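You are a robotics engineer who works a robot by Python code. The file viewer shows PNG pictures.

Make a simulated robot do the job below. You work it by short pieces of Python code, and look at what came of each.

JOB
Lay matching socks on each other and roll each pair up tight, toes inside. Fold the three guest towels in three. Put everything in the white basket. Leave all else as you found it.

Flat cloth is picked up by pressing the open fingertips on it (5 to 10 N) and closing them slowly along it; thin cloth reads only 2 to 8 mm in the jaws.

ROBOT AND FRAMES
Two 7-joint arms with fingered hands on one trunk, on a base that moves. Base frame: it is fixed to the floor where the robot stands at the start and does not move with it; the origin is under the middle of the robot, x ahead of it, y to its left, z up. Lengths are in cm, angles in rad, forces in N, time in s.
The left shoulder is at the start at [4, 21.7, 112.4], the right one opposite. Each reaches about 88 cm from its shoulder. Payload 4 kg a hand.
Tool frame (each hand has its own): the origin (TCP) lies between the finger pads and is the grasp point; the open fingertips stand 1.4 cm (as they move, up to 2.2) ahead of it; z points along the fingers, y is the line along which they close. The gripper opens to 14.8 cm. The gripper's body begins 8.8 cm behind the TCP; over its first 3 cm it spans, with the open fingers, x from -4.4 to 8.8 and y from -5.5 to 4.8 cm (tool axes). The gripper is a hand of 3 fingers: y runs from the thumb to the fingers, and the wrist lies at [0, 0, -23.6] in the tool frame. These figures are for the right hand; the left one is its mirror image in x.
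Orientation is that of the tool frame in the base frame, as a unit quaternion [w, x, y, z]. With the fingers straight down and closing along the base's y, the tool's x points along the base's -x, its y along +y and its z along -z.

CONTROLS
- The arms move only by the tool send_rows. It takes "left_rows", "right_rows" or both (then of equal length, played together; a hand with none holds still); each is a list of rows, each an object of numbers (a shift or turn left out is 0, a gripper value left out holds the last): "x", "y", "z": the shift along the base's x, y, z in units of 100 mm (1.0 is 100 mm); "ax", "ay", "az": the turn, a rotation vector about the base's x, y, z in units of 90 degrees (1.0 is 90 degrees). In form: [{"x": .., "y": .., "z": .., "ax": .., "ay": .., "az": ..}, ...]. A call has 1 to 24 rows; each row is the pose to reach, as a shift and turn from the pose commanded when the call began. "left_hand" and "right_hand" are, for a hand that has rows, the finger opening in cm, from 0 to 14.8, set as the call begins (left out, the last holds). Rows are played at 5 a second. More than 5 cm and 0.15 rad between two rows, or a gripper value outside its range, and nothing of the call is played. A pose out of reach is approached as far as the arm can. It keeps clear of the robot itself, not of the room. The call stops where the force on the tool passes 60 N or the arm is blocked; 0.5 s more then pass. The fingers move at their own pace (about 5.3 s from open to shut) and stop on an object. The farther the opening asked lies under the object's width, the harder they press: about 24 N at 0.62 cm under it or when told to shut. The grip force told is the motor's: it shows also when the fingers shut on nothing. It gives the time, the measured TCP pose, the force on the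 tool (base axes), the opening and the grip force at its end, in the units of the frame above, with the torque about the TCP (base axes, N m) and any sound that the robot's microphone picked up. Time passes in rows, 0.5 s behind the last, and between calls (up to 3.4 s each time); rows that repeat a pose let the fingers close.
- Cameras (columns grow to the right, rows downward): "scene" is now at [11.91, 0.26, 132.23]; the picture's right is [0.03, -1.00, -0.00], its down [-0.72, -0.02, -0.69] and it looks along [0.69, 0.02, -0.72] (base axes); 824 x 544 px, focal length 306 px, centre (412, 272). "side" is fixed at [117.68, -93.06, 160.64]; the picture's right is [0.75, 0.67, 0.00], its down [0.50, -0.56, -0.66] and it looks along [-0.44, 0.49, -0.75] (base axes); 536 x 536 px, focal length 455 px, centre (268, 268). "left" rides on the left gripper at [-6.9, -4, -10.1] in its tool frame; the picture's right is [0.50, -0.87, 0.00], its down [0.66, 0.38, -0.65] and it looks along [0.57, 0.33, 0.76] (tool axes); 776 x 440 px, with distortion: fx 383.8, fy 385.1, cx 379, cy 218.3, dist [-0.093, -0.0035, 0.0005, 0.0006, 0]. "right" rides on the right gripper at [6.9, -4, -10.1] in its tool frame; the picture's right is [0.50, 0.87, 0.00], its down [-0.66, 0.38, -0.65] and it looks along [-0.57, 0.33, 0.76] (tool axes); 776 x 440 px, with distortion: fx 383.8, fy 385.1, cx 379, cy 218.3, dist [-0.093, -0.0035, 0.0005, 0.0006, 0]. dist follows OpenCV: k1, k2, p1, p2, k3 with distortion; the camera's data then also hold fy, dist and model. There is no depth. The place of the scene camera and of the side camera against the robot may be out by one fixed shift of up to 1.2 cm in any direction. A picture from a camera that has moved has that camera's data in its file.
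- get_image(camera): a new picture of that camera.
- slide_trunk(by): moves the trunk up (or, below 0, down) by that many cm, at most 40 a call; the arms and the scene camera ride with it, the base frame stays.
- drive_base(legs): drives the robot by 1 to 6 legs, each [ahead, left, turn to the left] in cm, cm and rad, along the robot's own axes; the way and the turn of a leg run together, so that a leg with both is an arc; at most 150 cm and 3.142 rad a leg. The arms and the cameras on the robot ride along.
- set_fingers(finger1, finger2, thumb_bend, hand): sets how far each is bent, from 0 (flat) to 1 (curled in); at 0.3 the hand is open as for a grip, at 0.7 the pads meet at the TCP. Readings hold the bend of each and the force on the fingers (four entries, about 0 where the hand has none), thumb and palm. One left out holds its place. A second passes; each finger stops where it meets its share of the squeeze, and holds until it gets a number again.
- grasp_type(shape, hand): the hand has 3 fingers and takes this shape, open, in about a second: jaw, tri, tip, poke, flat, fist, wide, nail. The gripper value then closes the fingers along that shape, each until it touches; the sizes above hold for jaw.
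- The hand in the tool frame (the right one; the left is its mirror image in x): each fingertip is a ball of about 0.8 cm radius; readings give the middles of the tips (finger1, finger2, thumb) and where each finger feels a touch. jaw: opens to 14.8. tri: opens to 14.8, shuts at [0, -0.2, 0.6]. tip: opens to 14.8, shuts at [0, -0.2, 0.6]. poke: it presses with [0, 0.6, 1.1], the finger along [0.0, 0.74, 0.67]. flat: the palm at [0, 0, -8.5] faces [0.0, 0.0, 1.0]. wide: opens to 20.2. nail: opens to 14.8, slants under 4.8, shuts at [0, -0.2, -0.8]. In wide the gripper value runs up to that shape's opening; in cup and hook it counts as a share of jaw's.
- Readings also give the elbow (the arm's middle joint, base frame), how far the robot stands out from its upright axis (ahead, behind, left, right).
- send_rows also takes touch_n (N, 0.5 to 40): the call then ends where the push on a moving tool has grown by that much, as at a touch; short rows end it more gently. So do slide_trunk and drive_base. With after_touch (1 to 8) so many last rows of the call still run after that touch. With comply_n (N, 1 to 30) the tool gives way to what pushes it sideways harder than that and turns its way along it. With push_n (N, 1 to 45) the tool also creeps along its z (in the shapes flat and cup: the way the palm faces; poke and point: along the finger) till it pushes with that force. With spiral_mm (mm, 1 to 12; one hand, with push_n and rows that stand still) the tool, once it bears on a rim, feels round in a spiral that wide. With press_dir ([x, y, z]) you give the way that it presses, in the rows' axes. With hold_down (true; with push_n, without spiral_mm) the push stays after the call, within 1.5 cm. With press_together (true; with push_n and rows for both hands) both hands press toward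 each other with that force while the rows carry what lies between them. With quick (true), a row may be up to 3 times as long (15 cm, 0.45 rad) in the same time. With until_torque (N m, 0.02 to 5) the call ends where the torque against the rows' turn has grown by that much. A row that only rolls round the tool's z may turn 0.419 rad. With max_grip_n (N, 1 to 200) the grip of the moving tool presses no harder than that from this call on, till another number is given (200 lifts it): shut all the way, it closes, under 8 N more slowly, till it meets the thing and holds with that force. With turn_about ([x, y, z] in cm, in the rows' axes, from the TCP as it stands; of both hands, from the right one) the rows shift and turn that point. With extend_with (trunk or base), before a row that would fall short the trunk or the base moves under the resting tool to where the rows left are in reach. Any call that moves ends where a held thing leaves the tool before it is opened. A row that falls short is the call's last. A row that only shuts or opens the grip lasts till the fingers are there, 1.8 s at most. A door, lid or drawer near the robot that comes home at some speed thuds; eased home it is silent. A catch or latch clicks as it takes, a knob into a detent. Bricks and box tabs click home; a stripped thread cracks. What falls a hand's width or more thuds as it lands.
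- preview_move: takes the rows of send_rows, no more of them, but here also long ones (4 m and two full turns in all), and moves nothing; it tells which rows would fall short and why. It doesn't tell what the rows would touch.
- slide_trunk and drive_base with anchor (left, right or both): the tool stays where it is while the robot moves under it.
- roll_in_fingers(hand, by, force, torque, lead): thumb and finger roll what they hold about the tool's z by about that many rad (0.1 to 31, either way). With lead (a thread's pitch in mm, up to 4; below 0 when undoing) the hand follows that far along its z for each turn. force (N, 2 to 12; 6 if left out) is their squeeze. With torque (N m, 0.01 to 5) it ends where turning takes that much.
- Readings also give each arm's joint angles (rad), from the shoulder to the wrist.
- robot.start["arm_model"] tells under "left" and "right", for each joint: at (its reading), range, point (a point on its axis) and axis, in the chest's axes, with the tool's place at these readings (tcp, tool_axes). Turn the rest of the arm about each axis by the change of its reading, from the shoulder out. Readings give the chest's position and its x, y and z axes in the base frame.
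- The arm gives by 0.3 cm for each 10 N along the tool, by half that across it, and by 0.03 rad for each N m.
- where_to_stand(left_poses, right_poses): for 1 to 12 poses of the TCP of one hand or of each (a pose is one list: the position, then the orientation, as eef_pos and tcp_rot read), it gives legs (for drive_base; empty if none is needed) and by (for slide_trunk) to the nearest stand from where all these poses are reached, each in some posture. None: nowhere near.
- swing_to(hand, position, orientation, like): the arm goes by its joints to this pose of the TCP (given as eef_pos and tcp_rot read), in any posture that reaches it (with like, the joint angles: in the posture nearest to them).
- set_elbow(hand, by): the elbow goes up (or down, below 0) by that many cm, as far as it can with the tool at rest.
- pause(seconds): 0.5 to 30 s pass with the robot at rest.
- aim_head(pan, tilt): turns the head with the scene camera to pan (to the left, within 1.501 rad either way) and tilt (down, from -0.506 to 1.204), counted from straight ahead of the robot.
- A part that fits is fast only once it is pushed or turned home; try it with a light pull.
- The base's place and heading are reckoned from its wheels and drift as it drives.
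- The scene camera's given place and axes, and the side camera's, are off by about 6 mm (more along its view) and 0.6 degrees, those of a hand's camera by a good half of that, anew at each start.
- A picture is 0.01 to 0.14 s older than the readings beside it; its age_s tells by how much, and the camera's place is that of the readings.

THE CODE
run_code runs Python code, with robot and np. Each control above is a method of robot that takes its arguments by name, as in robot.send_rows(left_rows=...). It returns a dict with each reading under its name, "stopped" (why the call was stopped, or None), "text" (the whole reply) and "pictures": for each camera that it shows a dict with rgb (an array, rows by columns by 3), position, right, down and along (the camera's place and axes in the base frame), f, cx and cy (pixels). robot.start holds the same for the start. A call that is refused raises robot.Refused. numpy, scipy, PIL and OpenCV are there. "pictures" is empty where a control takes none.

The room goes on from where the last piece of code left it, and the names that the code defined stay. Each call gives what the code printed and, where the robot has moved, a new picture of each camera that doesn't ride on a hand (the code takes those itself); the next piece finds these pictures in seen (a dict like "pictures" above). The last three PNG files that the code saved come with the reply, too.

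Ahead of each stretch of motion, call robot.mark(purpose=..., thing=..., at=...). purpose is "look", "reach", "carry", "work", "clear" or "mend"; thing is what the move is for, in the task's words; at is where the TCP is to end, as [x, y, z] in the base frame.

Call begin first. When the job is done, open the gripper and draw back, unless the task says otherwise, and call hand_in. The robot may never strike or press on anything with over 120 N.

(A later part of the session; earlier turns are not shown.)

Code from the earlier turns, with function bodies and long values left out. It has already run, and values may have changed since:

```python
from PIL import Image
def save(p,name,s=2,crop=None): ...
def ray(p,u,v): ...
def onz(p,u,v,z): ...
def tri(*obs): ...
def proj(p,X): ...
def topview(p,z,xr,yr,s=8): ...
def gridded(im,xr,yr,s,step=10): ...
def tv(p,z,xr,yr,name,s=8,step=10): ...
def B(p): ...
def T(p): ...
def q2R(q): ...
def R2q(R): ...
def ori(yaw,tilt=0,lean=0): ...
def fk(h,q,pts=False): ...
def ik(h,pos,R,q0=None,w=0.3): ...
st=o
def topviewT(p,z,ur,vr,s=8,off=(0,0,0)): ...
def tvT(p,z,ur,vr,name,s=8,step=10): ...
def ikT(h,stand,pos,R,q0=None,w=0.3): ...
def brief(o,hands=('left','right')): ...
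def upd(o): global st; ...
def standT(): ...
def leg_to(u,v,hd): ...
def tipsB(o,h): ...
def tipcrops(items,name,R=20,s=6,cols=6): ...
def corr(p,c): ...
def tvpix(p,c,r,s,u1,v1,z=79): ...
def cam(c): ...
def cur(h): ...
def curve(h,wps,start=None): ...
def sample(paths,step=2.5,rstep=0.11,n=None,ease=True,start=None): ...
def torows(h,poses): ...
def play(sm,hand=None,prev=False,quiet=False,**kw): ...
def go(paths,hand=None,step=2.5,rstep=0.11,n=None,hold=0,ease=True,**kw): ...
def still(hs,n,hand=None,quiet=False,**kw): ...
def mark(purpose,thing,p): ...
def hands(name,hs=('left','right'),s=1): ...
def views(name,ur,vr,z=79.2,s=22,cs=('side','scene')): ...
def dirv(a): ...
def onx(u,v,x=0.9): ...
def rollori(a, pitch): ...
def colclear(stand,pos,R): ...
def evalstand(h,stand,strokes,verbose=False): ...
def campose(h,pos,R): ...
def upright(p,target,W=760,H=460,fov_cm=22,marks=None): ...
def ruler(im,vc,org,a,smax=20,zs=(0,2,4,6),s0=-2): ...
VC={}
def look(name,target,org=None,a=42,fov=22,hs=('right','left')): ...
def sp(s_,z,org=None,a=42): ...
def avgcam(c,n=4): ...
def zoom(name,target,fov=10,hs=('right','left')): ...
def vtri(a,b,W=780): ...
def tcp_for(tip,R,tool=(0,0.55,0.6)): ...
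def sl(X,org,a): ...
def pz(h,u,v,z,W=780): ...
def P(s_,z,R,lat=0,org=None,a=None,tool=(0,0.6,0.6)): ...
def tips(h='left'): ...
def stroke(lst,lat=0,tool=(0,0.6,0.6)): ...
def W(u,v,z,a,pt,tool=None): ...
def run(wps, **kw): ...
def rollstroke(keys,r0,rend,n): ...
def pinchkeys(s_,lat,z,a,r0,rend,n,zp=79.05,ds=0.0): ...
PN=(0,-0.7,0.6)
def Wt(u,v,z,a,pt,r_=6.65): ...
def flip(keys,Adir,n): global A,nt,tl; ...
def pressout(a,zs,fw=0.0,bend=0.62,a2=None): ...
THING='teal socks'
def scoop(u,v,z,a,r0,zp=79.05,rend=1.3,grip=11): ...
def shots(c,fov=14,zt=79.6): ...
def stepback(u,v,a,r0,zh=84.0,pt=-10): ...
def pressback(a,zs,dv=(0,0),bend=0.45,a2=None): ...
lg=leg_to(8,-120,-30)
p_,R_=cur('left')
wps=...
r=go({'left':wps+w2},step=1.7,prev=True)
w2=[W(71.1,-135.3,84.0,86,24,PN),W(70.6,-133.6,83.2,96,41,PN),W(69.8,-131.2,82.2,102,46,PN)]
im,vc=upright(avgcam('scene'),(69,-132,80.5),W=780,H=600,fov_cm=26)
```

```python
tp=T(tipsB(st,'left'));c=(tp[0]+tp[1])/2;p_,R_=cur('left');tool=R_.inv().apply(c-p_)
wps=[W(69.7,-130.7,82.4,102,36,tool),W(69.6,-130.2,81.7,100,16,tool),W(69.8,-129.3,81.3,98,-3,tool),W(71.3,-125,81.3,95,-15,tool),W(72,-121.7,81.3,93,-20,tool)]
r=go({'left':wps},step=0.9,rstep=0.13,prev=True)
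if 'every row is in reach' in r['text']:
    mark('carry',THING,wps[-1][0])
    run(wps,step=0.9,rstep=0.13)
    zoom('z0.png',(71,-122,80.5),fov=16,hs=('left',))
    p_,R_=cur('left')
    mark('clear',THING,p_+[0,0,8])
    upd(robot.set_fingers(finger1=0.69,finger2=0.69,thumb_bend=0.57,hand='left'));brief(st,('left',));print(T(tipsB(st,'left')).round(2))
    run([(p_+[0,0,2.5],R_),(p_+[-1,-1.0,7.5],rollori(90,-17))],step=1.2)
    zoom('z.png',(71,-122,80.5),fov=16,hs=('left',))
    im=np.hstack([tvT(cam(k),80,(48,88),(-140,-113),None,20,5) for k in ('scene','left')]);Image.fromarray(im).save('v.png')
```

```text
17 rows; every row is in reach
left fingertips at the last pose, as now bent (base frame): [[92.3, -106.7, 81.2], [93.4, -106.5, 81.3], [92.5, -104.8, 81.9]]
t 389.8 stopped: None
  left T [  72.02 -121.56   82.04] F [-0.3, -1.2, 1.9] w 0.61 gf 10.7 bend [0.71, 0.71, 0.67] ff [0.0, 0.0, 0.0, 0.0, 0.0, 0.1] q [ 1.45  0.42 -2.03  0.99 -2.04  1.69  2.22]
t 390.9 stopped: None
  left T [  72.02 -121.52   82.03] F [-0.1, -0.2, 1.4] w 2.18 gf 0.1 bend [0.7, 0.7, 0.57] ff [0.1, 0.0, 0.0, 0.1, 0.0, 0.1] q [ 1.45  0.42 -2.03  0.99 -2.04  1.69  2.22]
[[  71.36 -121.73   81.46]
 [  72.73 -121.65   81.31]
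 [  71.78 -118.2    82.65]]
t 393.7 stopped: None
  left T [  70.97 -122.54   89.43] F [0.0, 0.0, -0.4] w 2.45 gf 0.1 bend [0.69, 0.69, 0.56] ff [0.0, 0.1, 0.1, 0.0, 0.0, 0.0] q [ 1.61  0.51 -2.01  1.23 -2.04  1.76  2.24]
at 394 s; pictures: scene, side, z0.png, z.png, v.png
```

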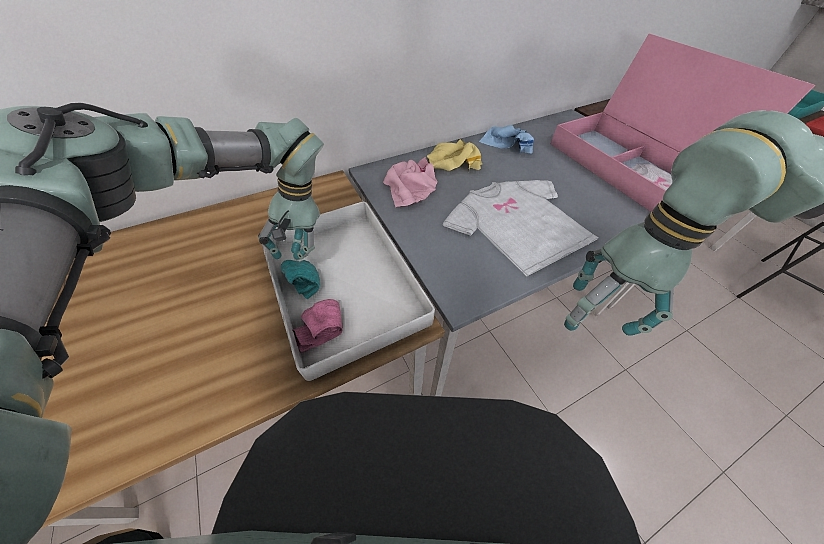

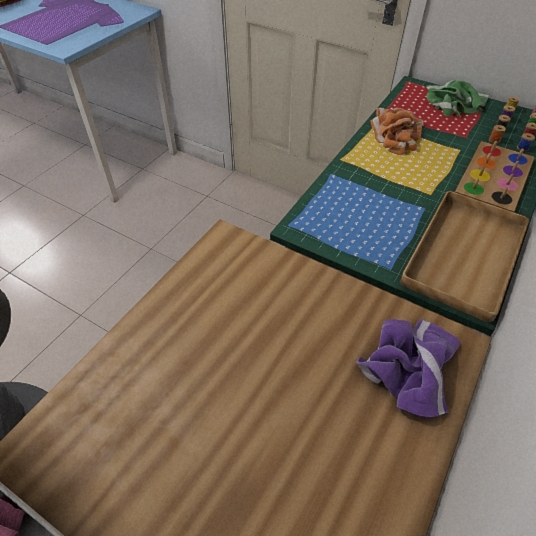

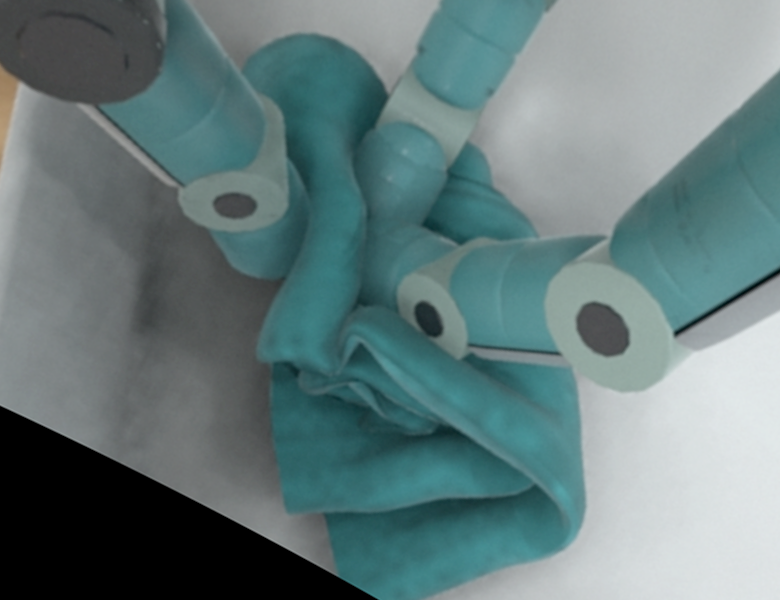

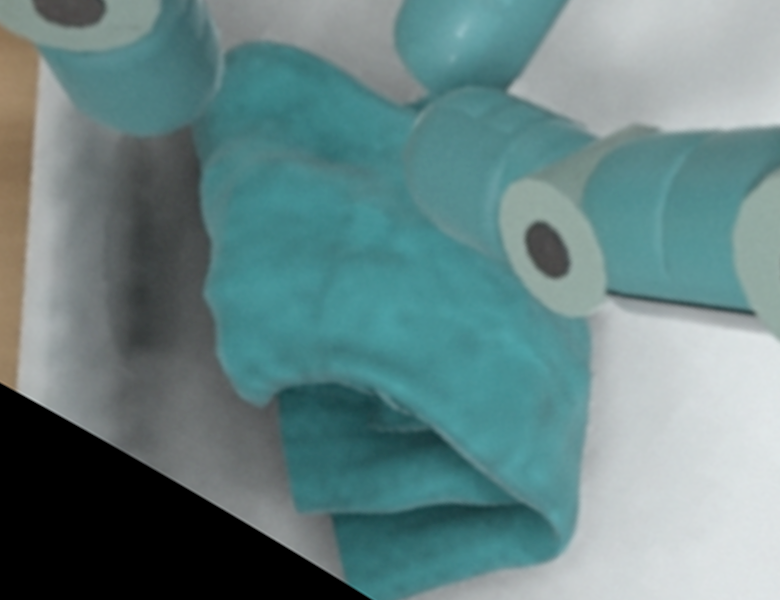

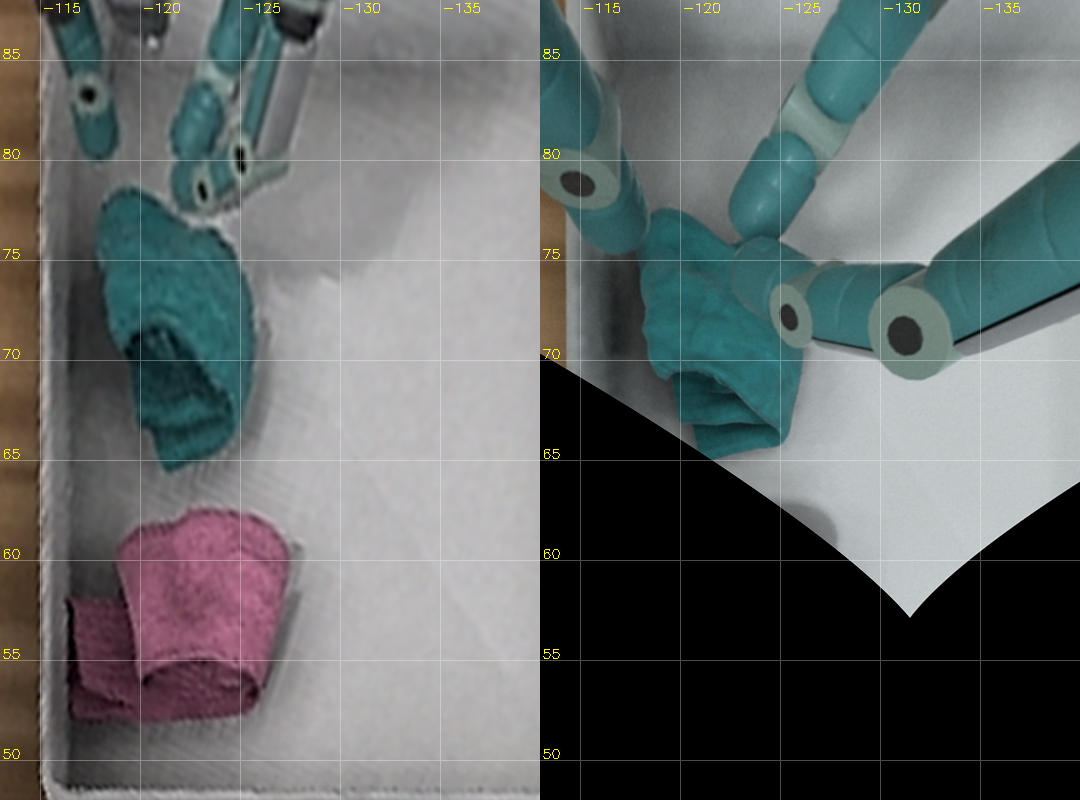

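```python
THING='pink socks'
w0=Wt(57.3,-123.5,86.3,79,-12,5.6)
mark('mend',THING,w0[0])
go({'left':[(np.array([64,-126,88.5]),rollori(84,-14)),w0]},step=1.6)
upd(robot.set_fingers(finger1=0.68,finger2=0.68,thumb_bend=0.44,hand='left'))
zoom('z.png',(57,-123,80.5),fov=16,hs=('left',))
im=np.hstack([tvT(cam(k),80.3,(46,72),(-136,-113),None,24,5) for k in ('scene','left')]);Image.fromarray(im).save('v.png')
```

```text
t 396.5 stopped: None
  left T [  56.2  -128.98   85.73] F [0.1, 0.2, 0.4] w 2.45 gf 0.0 bend [0.69, 0.69, 0.56] ff [0.0, 0.0, 0.1, 0.1, 0.0, 0.1] q [ 1.54  0.46 -1.96  1.72 -2.15  1.66  2.68]
at 397 s; pictures: scene, side, z.png, v.png
```

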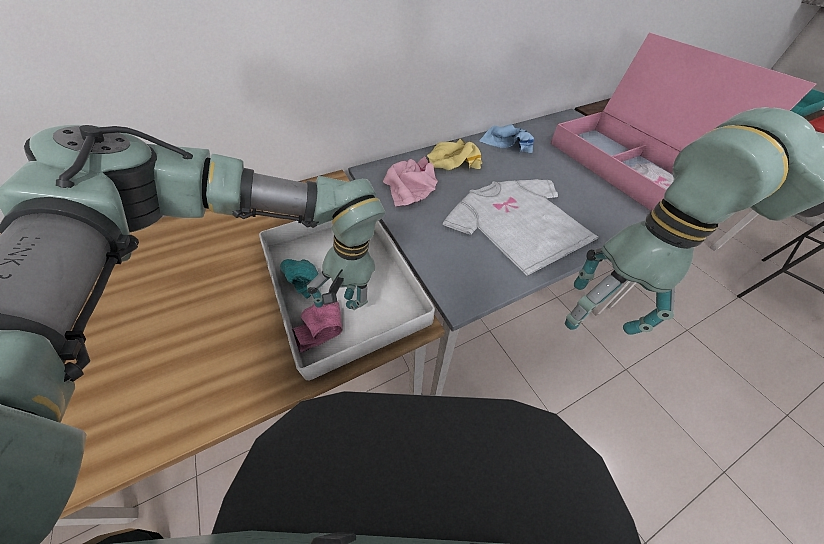

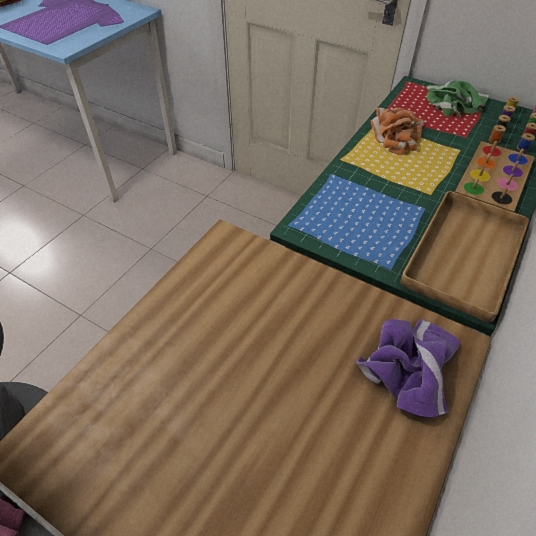

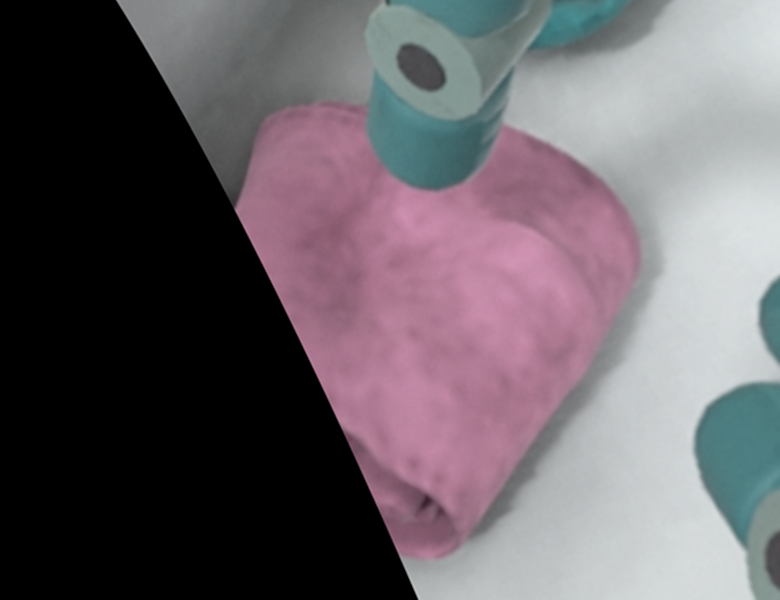

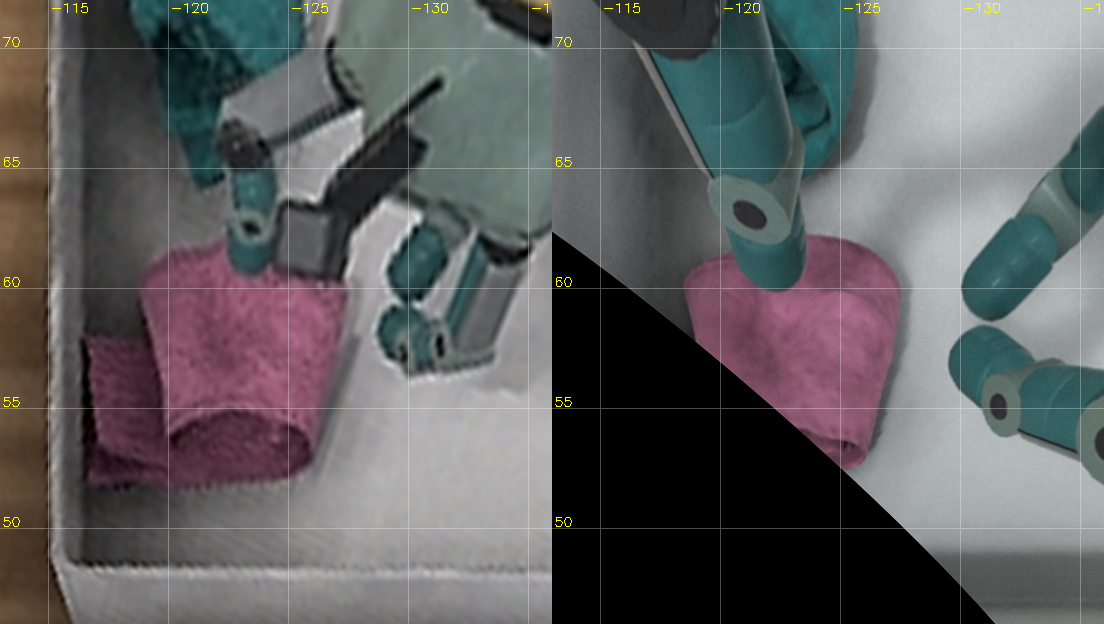

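```python
print(cur('left')[0],st['left_bend'])
scoop(57.0,-123.4,80.55,78,5.6,zp=79.52)
zoom('z0.png',(57,-124,80.5),fov=16,hs=('left',))
if st['left_grip_width']>0.4:
    wps=[W(57.8,-128.3,82.4,80,-20,PN),W(59.8,-132.8,84.6,83,-4,PN),W(61,-135.3,85.0,86,8,PN)]
    mark('work',THING,wps[-1][0])
    go({'left':wps},step=1.0)
    zoom('z.png',(60,-133,80.5),fov=18,hs=('left',))
    im,vc=upright(avgcam('scene'),(60,-133,80.5),W=780,H=600,fov_cm=24)
    Image.fromarray(np.hstack([im,tvT(cam('scene'),79,(47,77),(-147,-115),None,20,5)])).save('v.png')
```

```text
[  56.20375732 -128.9410104    85.72      ] [0.68, 0.68, 0.45]
t 399.7 stopped: None
  left T [  55.8  -128.93   80.33] F [-0.9, -0.6, 2.0] w 4.79 gf 0.0 bend [0.68, 0.68, 0.45] ff [0.0, 0.1, 0.0, 0.1, 0.0, 0.0] q [ 1.43  0.46 -1.96  1.68 -2.22  1.56  2.7 ]
t 403.7 stopped: None
  left T [  56.67 -124.81   80.21] F [-0.4, -0.3, 1.8] w 1.19 gf 10.9 bend [0.71, 0.71, 0.64] ff [0.0, 0.0, 0.0, 0.1, 0.0, 0.0] q [ 1.47  0.23 -2.19  1.48 -2.2   1.85  2.59]
[[  56.18 -124.76   79.76]
 [  57.23 -124.99   79.49]
 [  57.11 -122.86   80.9 ]]
t 407.5 stopped: None
  left T [  60.99 -135.86   85.66] F [-0.1, 0.2, -0.2] w 1.19 gf 11.2 bend [0.71, 0.71, 0.64] ff [0.0, 0.0, 0.0, 0.0, 0.2, 0.1] q [ 1.41  0.53 -1.72  1.55 -2.11  1.41  2.66]
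at 408 s; pictures: scene, side, z0.png, z.png, v.png
```

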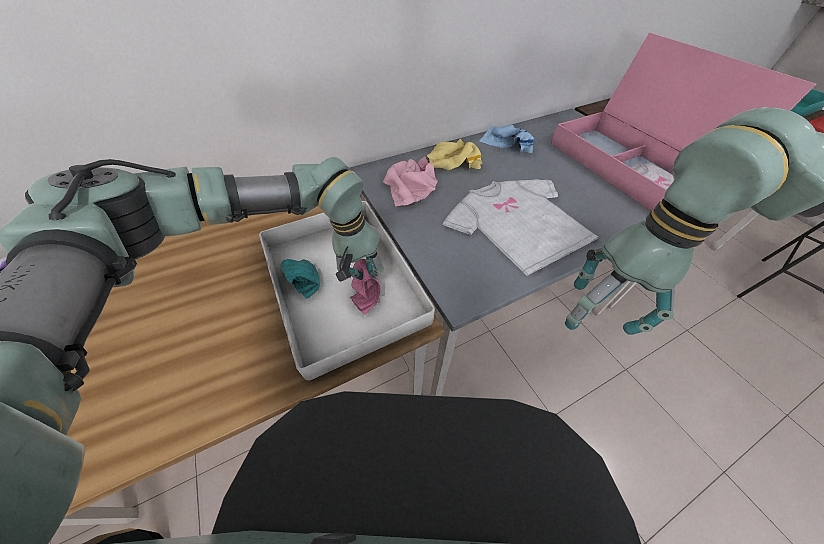

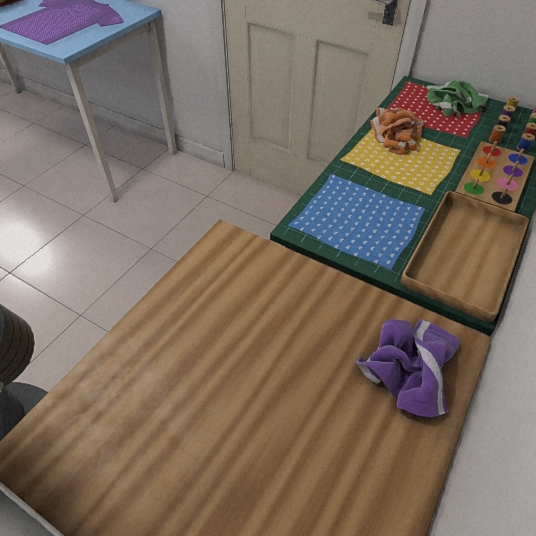

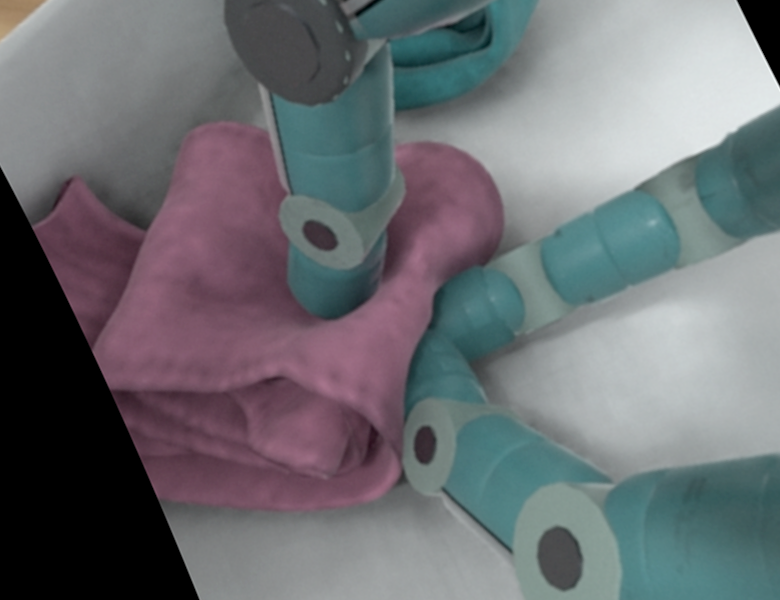

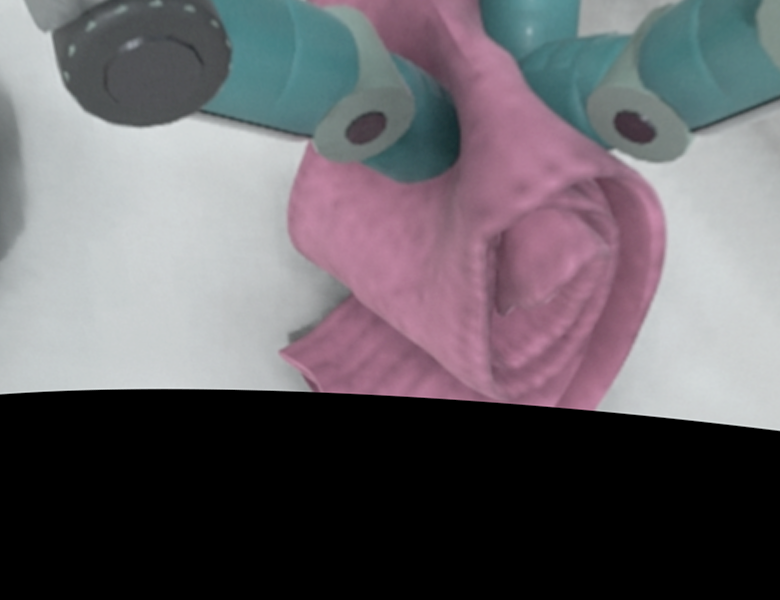

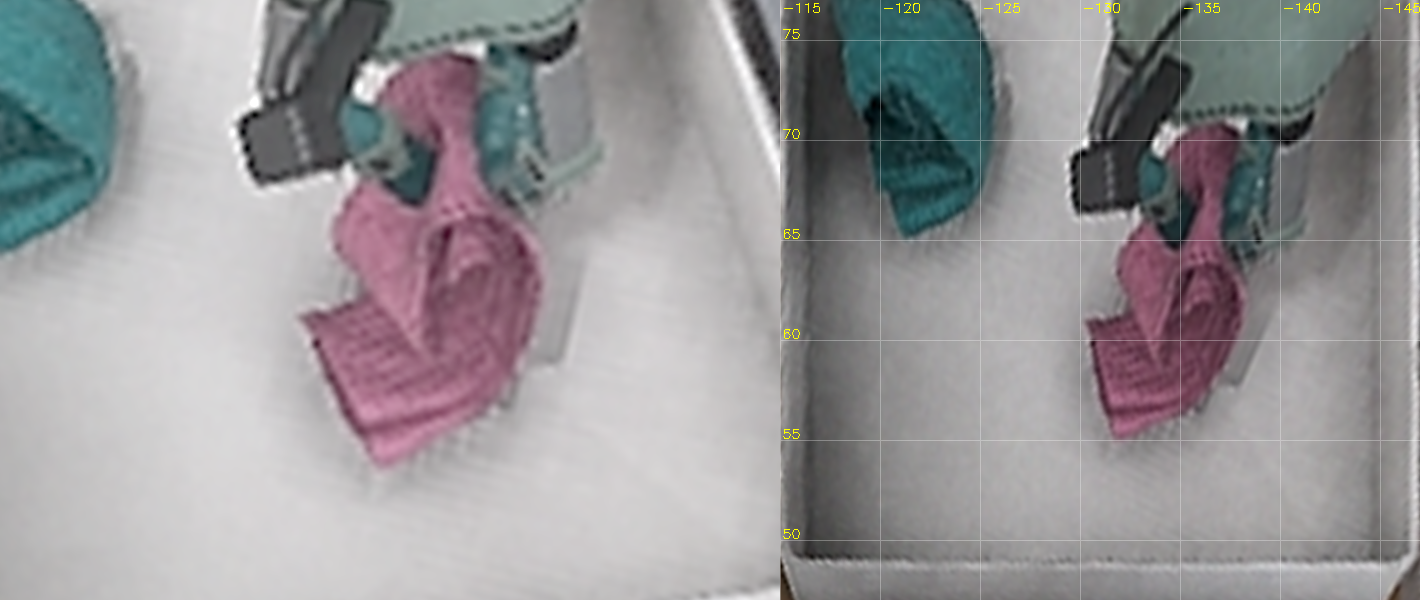

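```python
w2=[W(61,-135.0,85.0,92,32,PN),W(60.8,-133.8,84.6,99,47,PN),W(60.3,-131.8,83.6,103,49,PN),W(60,-130.5,82.6,104,49,PN)]
r=go({'left':w2},step=0.6,rstep=0.1,prev=True)
if 'every row is in reach' in r['text']:
    mark('work',THING,w2[-1][0])
    go({'left':w2},step=0.6,rstep=0.1)
    print(T(tipsB(st,'left')).round(2))
    zoom('z.png',(59.5,-132,80.5),fov=18,hs=('left',))
    im,vc=upright(avgcam('scene'),(60,-133,80.5),W=780,H=600,fov_cm=24)
    Image.fromarray(np.hstack([im,tvT(cam('scene'),79,(47,77),(-147,-115),None,20,5)])).save('v.png')
```

```text
16 rows; every row is in reach
left fingertips at the last pose, as now bent (base frame): [[82.6, -118.2, 83.5], [83.5, -117.8, 83.5], [82.5, -116.7, 81.7]]
t 411.7 stopped: None
  left T [  59.99 -130.51   83.55] F [0.8, -0.2, 0.2] w 1.16 gf 10.2 bend [0.71, 0.71, 0.64] ff [0.0, 0.0, 0.1, 0.0, 0.1, 0.0] q [ 0.51  0.88 -0.89  1.93 -2.44  0.82  2.94]
[[  59.55 -131.3    83.51]
 [  60.7  -131.04   83.58]
 [  59.8  -129.71   81.86]]
at 413 s; pictures: scene, side, z.png, v.png
```

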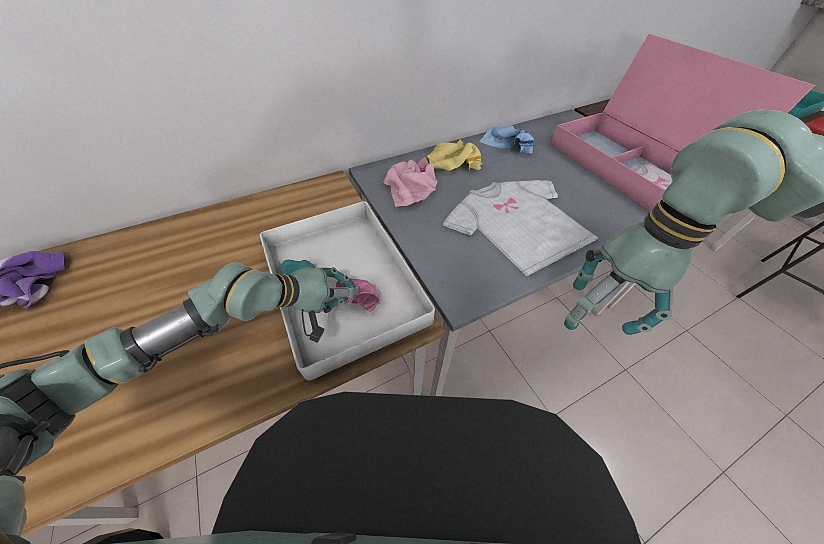

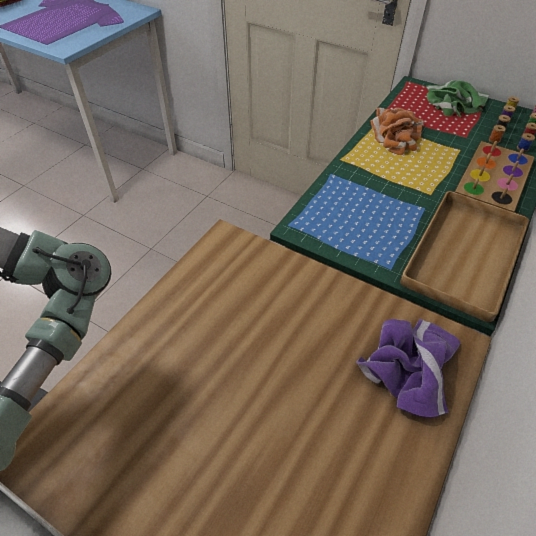

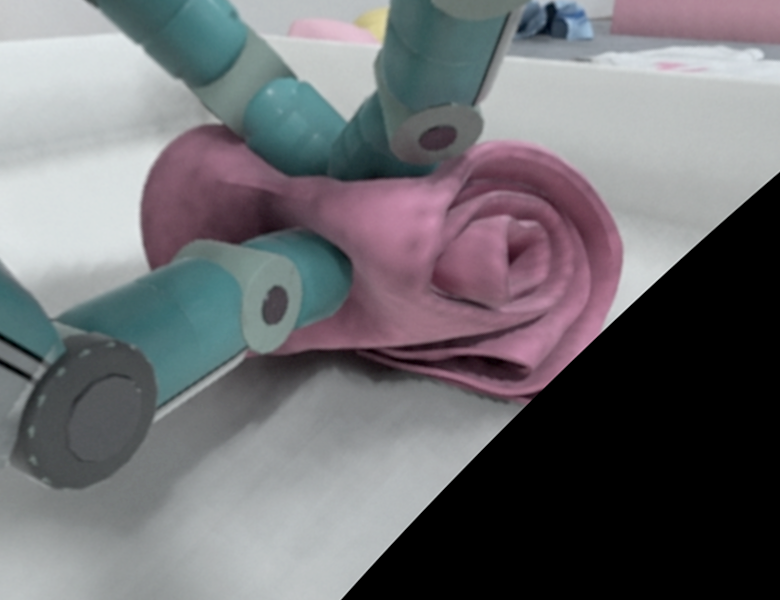

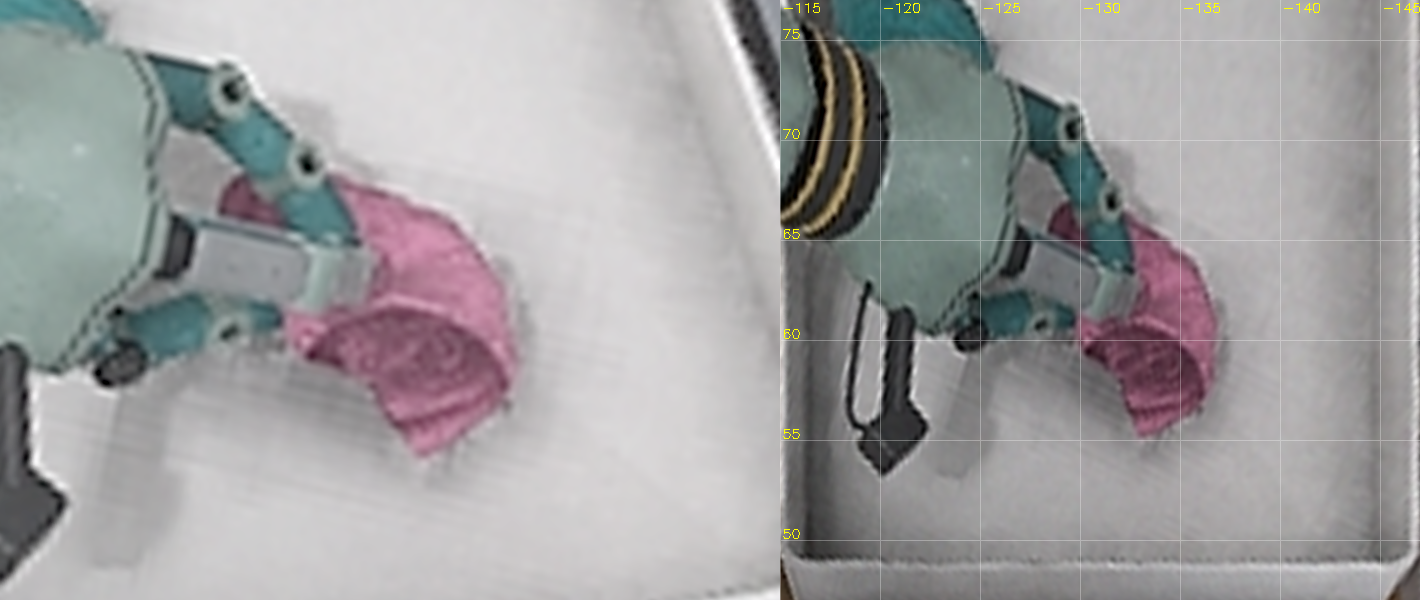

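```python
tp=T(tipsB(st,'left'));c=(tp[0]+tp[1])/2;p_,R_=cur('left');tool=R_.inv().apply(c-p_)
wps=[W(59.9,-130.7,82.9,102,36,tool),W(59.5,-130.3,82.1,99,16,tool),W(58.8,-129.2,81.6,96,-3,tool),W(56.4,-125,81.5,93,-15,tool),W(55.2,-121.8,81.5,92,-20,tool)]
r=go({'left':wps},step=0.9,rstep=0.13,prev=True)
if 'every row is in reach' in r['text']:
    mark('carry',THING,wps[-1][0])
    run(wps,step=0.9,rstep=0.13)
    zoom('z0.png',(55,-122,80.5),fov=16,hs=('left',))
    p_,R_=cur('left')
    mark('clear',THING,p_+[0,0,8])
    upd(robot.set_fingers(finger1=0.69,finger2=0.69,thumb_bend=0.56,hand='left'));brief(st,('left',));print(T(tipsB(st,'left')).round(2))
    run([(p_+[0,0,2.5],R_),(p_+[0.5,0,9],rollori(88,-15))],step=1.2)
    zoom('z.png',(55,-122,80.5),fov=16,hs=('left',))
    im=np.hstack([tvT(cam(k),80,(44,84),(-140,-113),None,20,5) for k in ('scene','left')]);Image.fromarray(im).save('v.png')
```

```text
18 rows; every row is in reach
left fingertips at the last pose, as now bent (base frame): [[75.9, -109.8, 81.5], [77.0, -109.6, 81.5], [76.1, -107.7, 82.3]]
t 416.9 stopped: None
  left T [  55.21 -121.65   82.17] F [0.1, -1.0, 0.5] w 1.16 gf 11.2 bend [0.71, 0.71, 0.64] ff [0.0, 0.0, 0.0, 0.0, 0.1, 0.1] q [ 1.22  0.6  -1.64  1.77 -2.58  2.11  2.61]
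t 418.2 stopped: None
  left T [  55.24 -121.6    82.17] F [-0.3, 0.0, 0.3] w 2.35 gf 0.1 bend [0.7, 0.69, 0.56] ff [0.0, 0.0, 0.0, 0.0, 0.1, 0.0] q [ 1.22  0.6  -1.64  1.77 -2.58  2.11  2.61]
[[  54.57 -121.85   81.55]
 [  56.13 -121.85   81.41]
 [  55.17 -118.26   82.79]]
t 421.4 stopped: None
  left T [  55.74 -121.65   91.19] F [-0.7, 0.1, -0.4] w 2.48 gf 0.1 bend [0.69, 0.69, 0.56] ff [0.0, 0.0, 0.1, 0.0, 0.1, 0.1] q [ 1.39  0.68 -1.58  1.93 -2.48  2.2   2.53]
at 421 s; pictures: scene, side, z0.png, z.png, v.png
```

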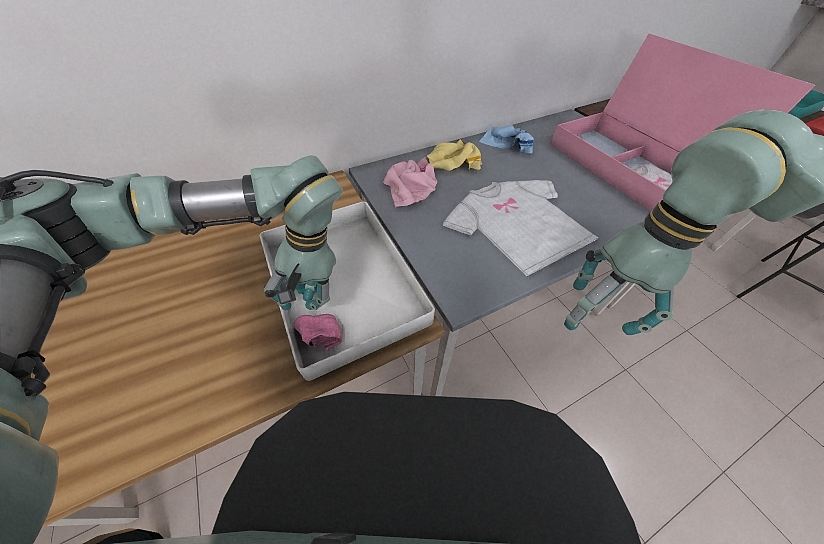

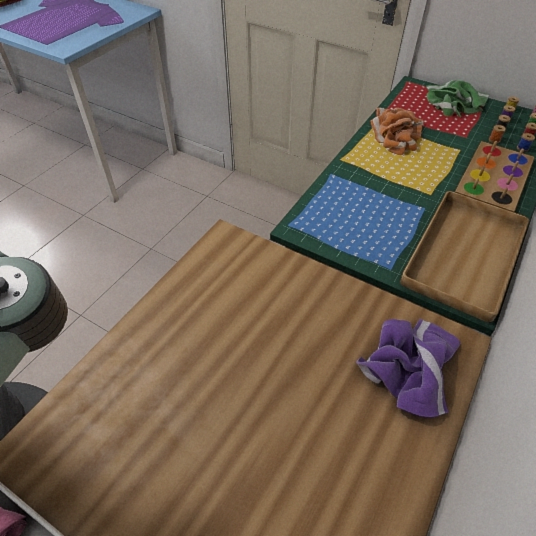

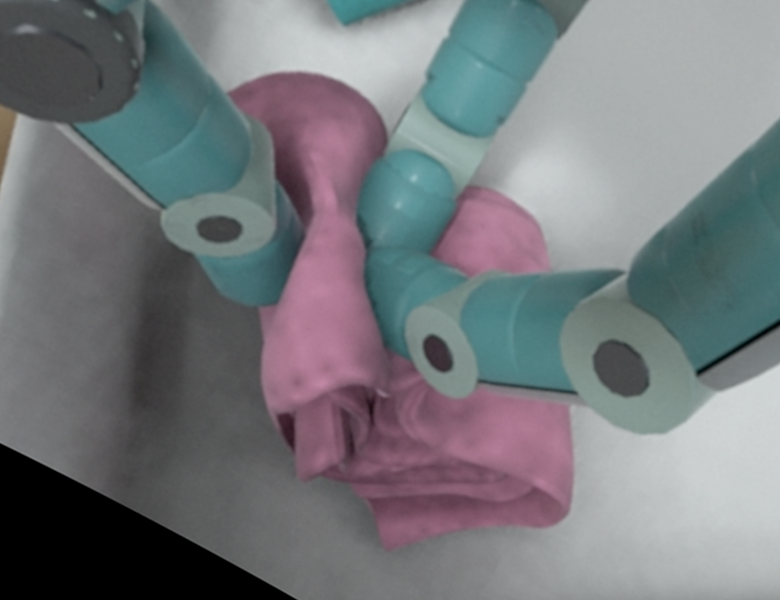

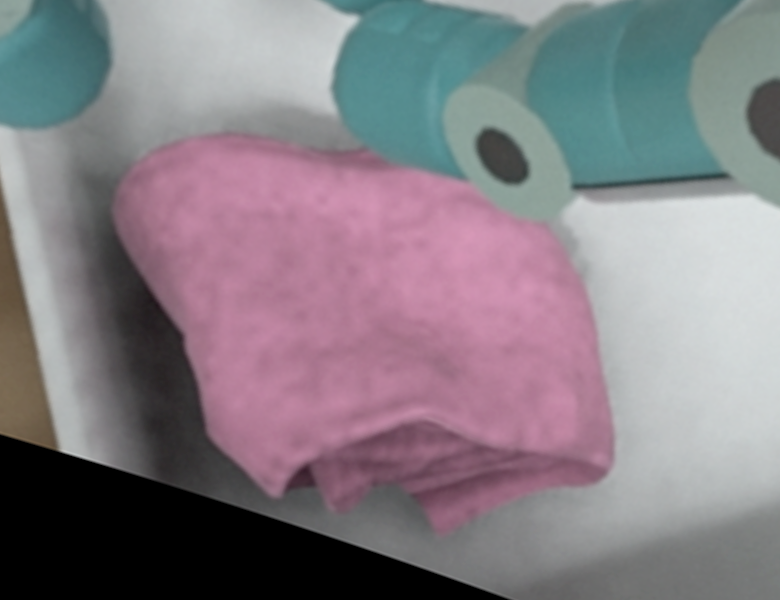

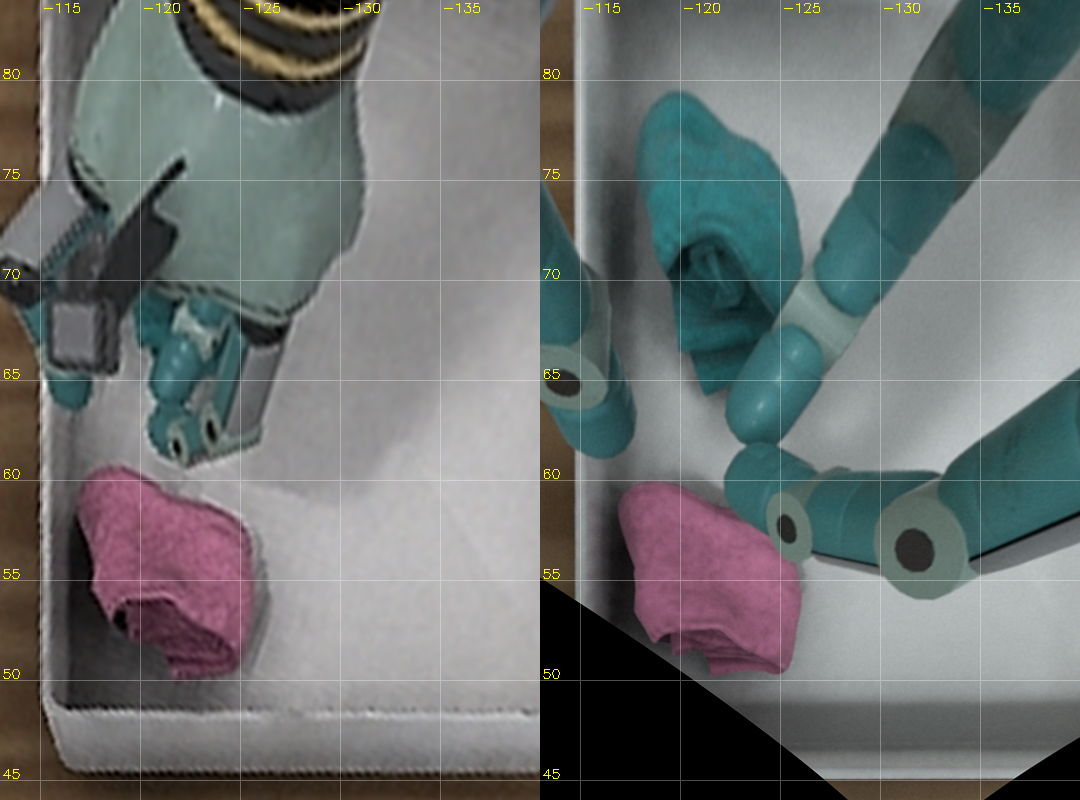

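```python
sd=avgcam('side')
im,vc=upright(sd,(100,-58,80),W=1000,H=900,fov_cm=30);Image.fromarray(im).save('s.png')
tvT(sd,79.5,(85,116),(-74,-42),'v.png',28,5)
print(st['trunk travel left (down, up)'],st['stands out'])
```

```text
[-39.3, 11.3] [51.0, 28.0, 48.0, 59.0]
at 421 s; pictures: s.png, v.png
```

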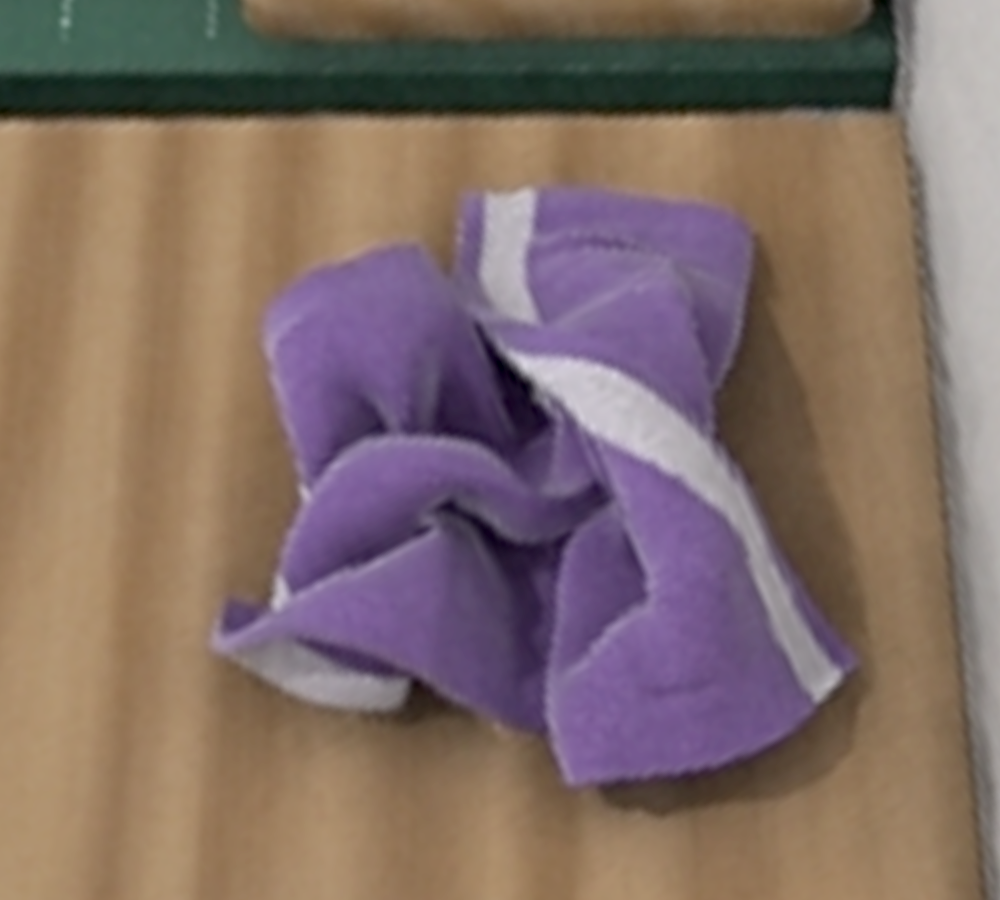

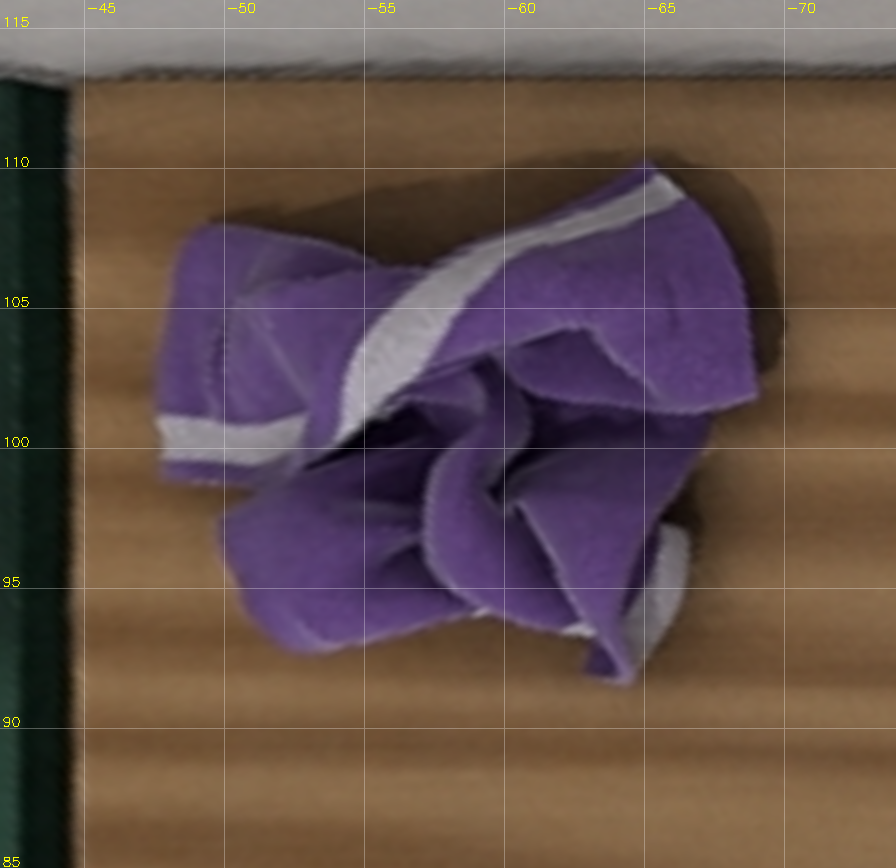

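```python
THING='purple guest towel'
mark('reach',THING,(88,-50,90))
lg=leg_to(14.5,-66,-40);print(lg)
upd(robot.drive_base(legs=[lg]));print(st['stopped'],standT(),cur('left')[0],cur('right')[0])
upd(robot.aim_head(pan=0.65,tilt=0.68))
sc=avgcam('scene');sd=avgcam('side')
a,VC['scene']=upright(sc,(100,-58,80),W=780,H=700,fov_cm=30);b,VC['side']=upright(sd,(100,-58,80),W=780,H=700,fov_cm=30)
Image.fromarray(np.hstack([a,b])).save('s.png')
print(T(sc['position']))
```

```text
[-25.434835113359544, 48.40093531917707, -0.17513170079773183]
None (np.float64(13.86), np.float64(-66.57), np.float64(-39.36), 122.14) [ 61.21167019 -77.20853212  91.17      ] [  26.59225383 -111.17565757   99.98      ]
[ 27.26602736 -68.77274421 142.30556483]
at 427 s; pictures: scene, side, s.png
```

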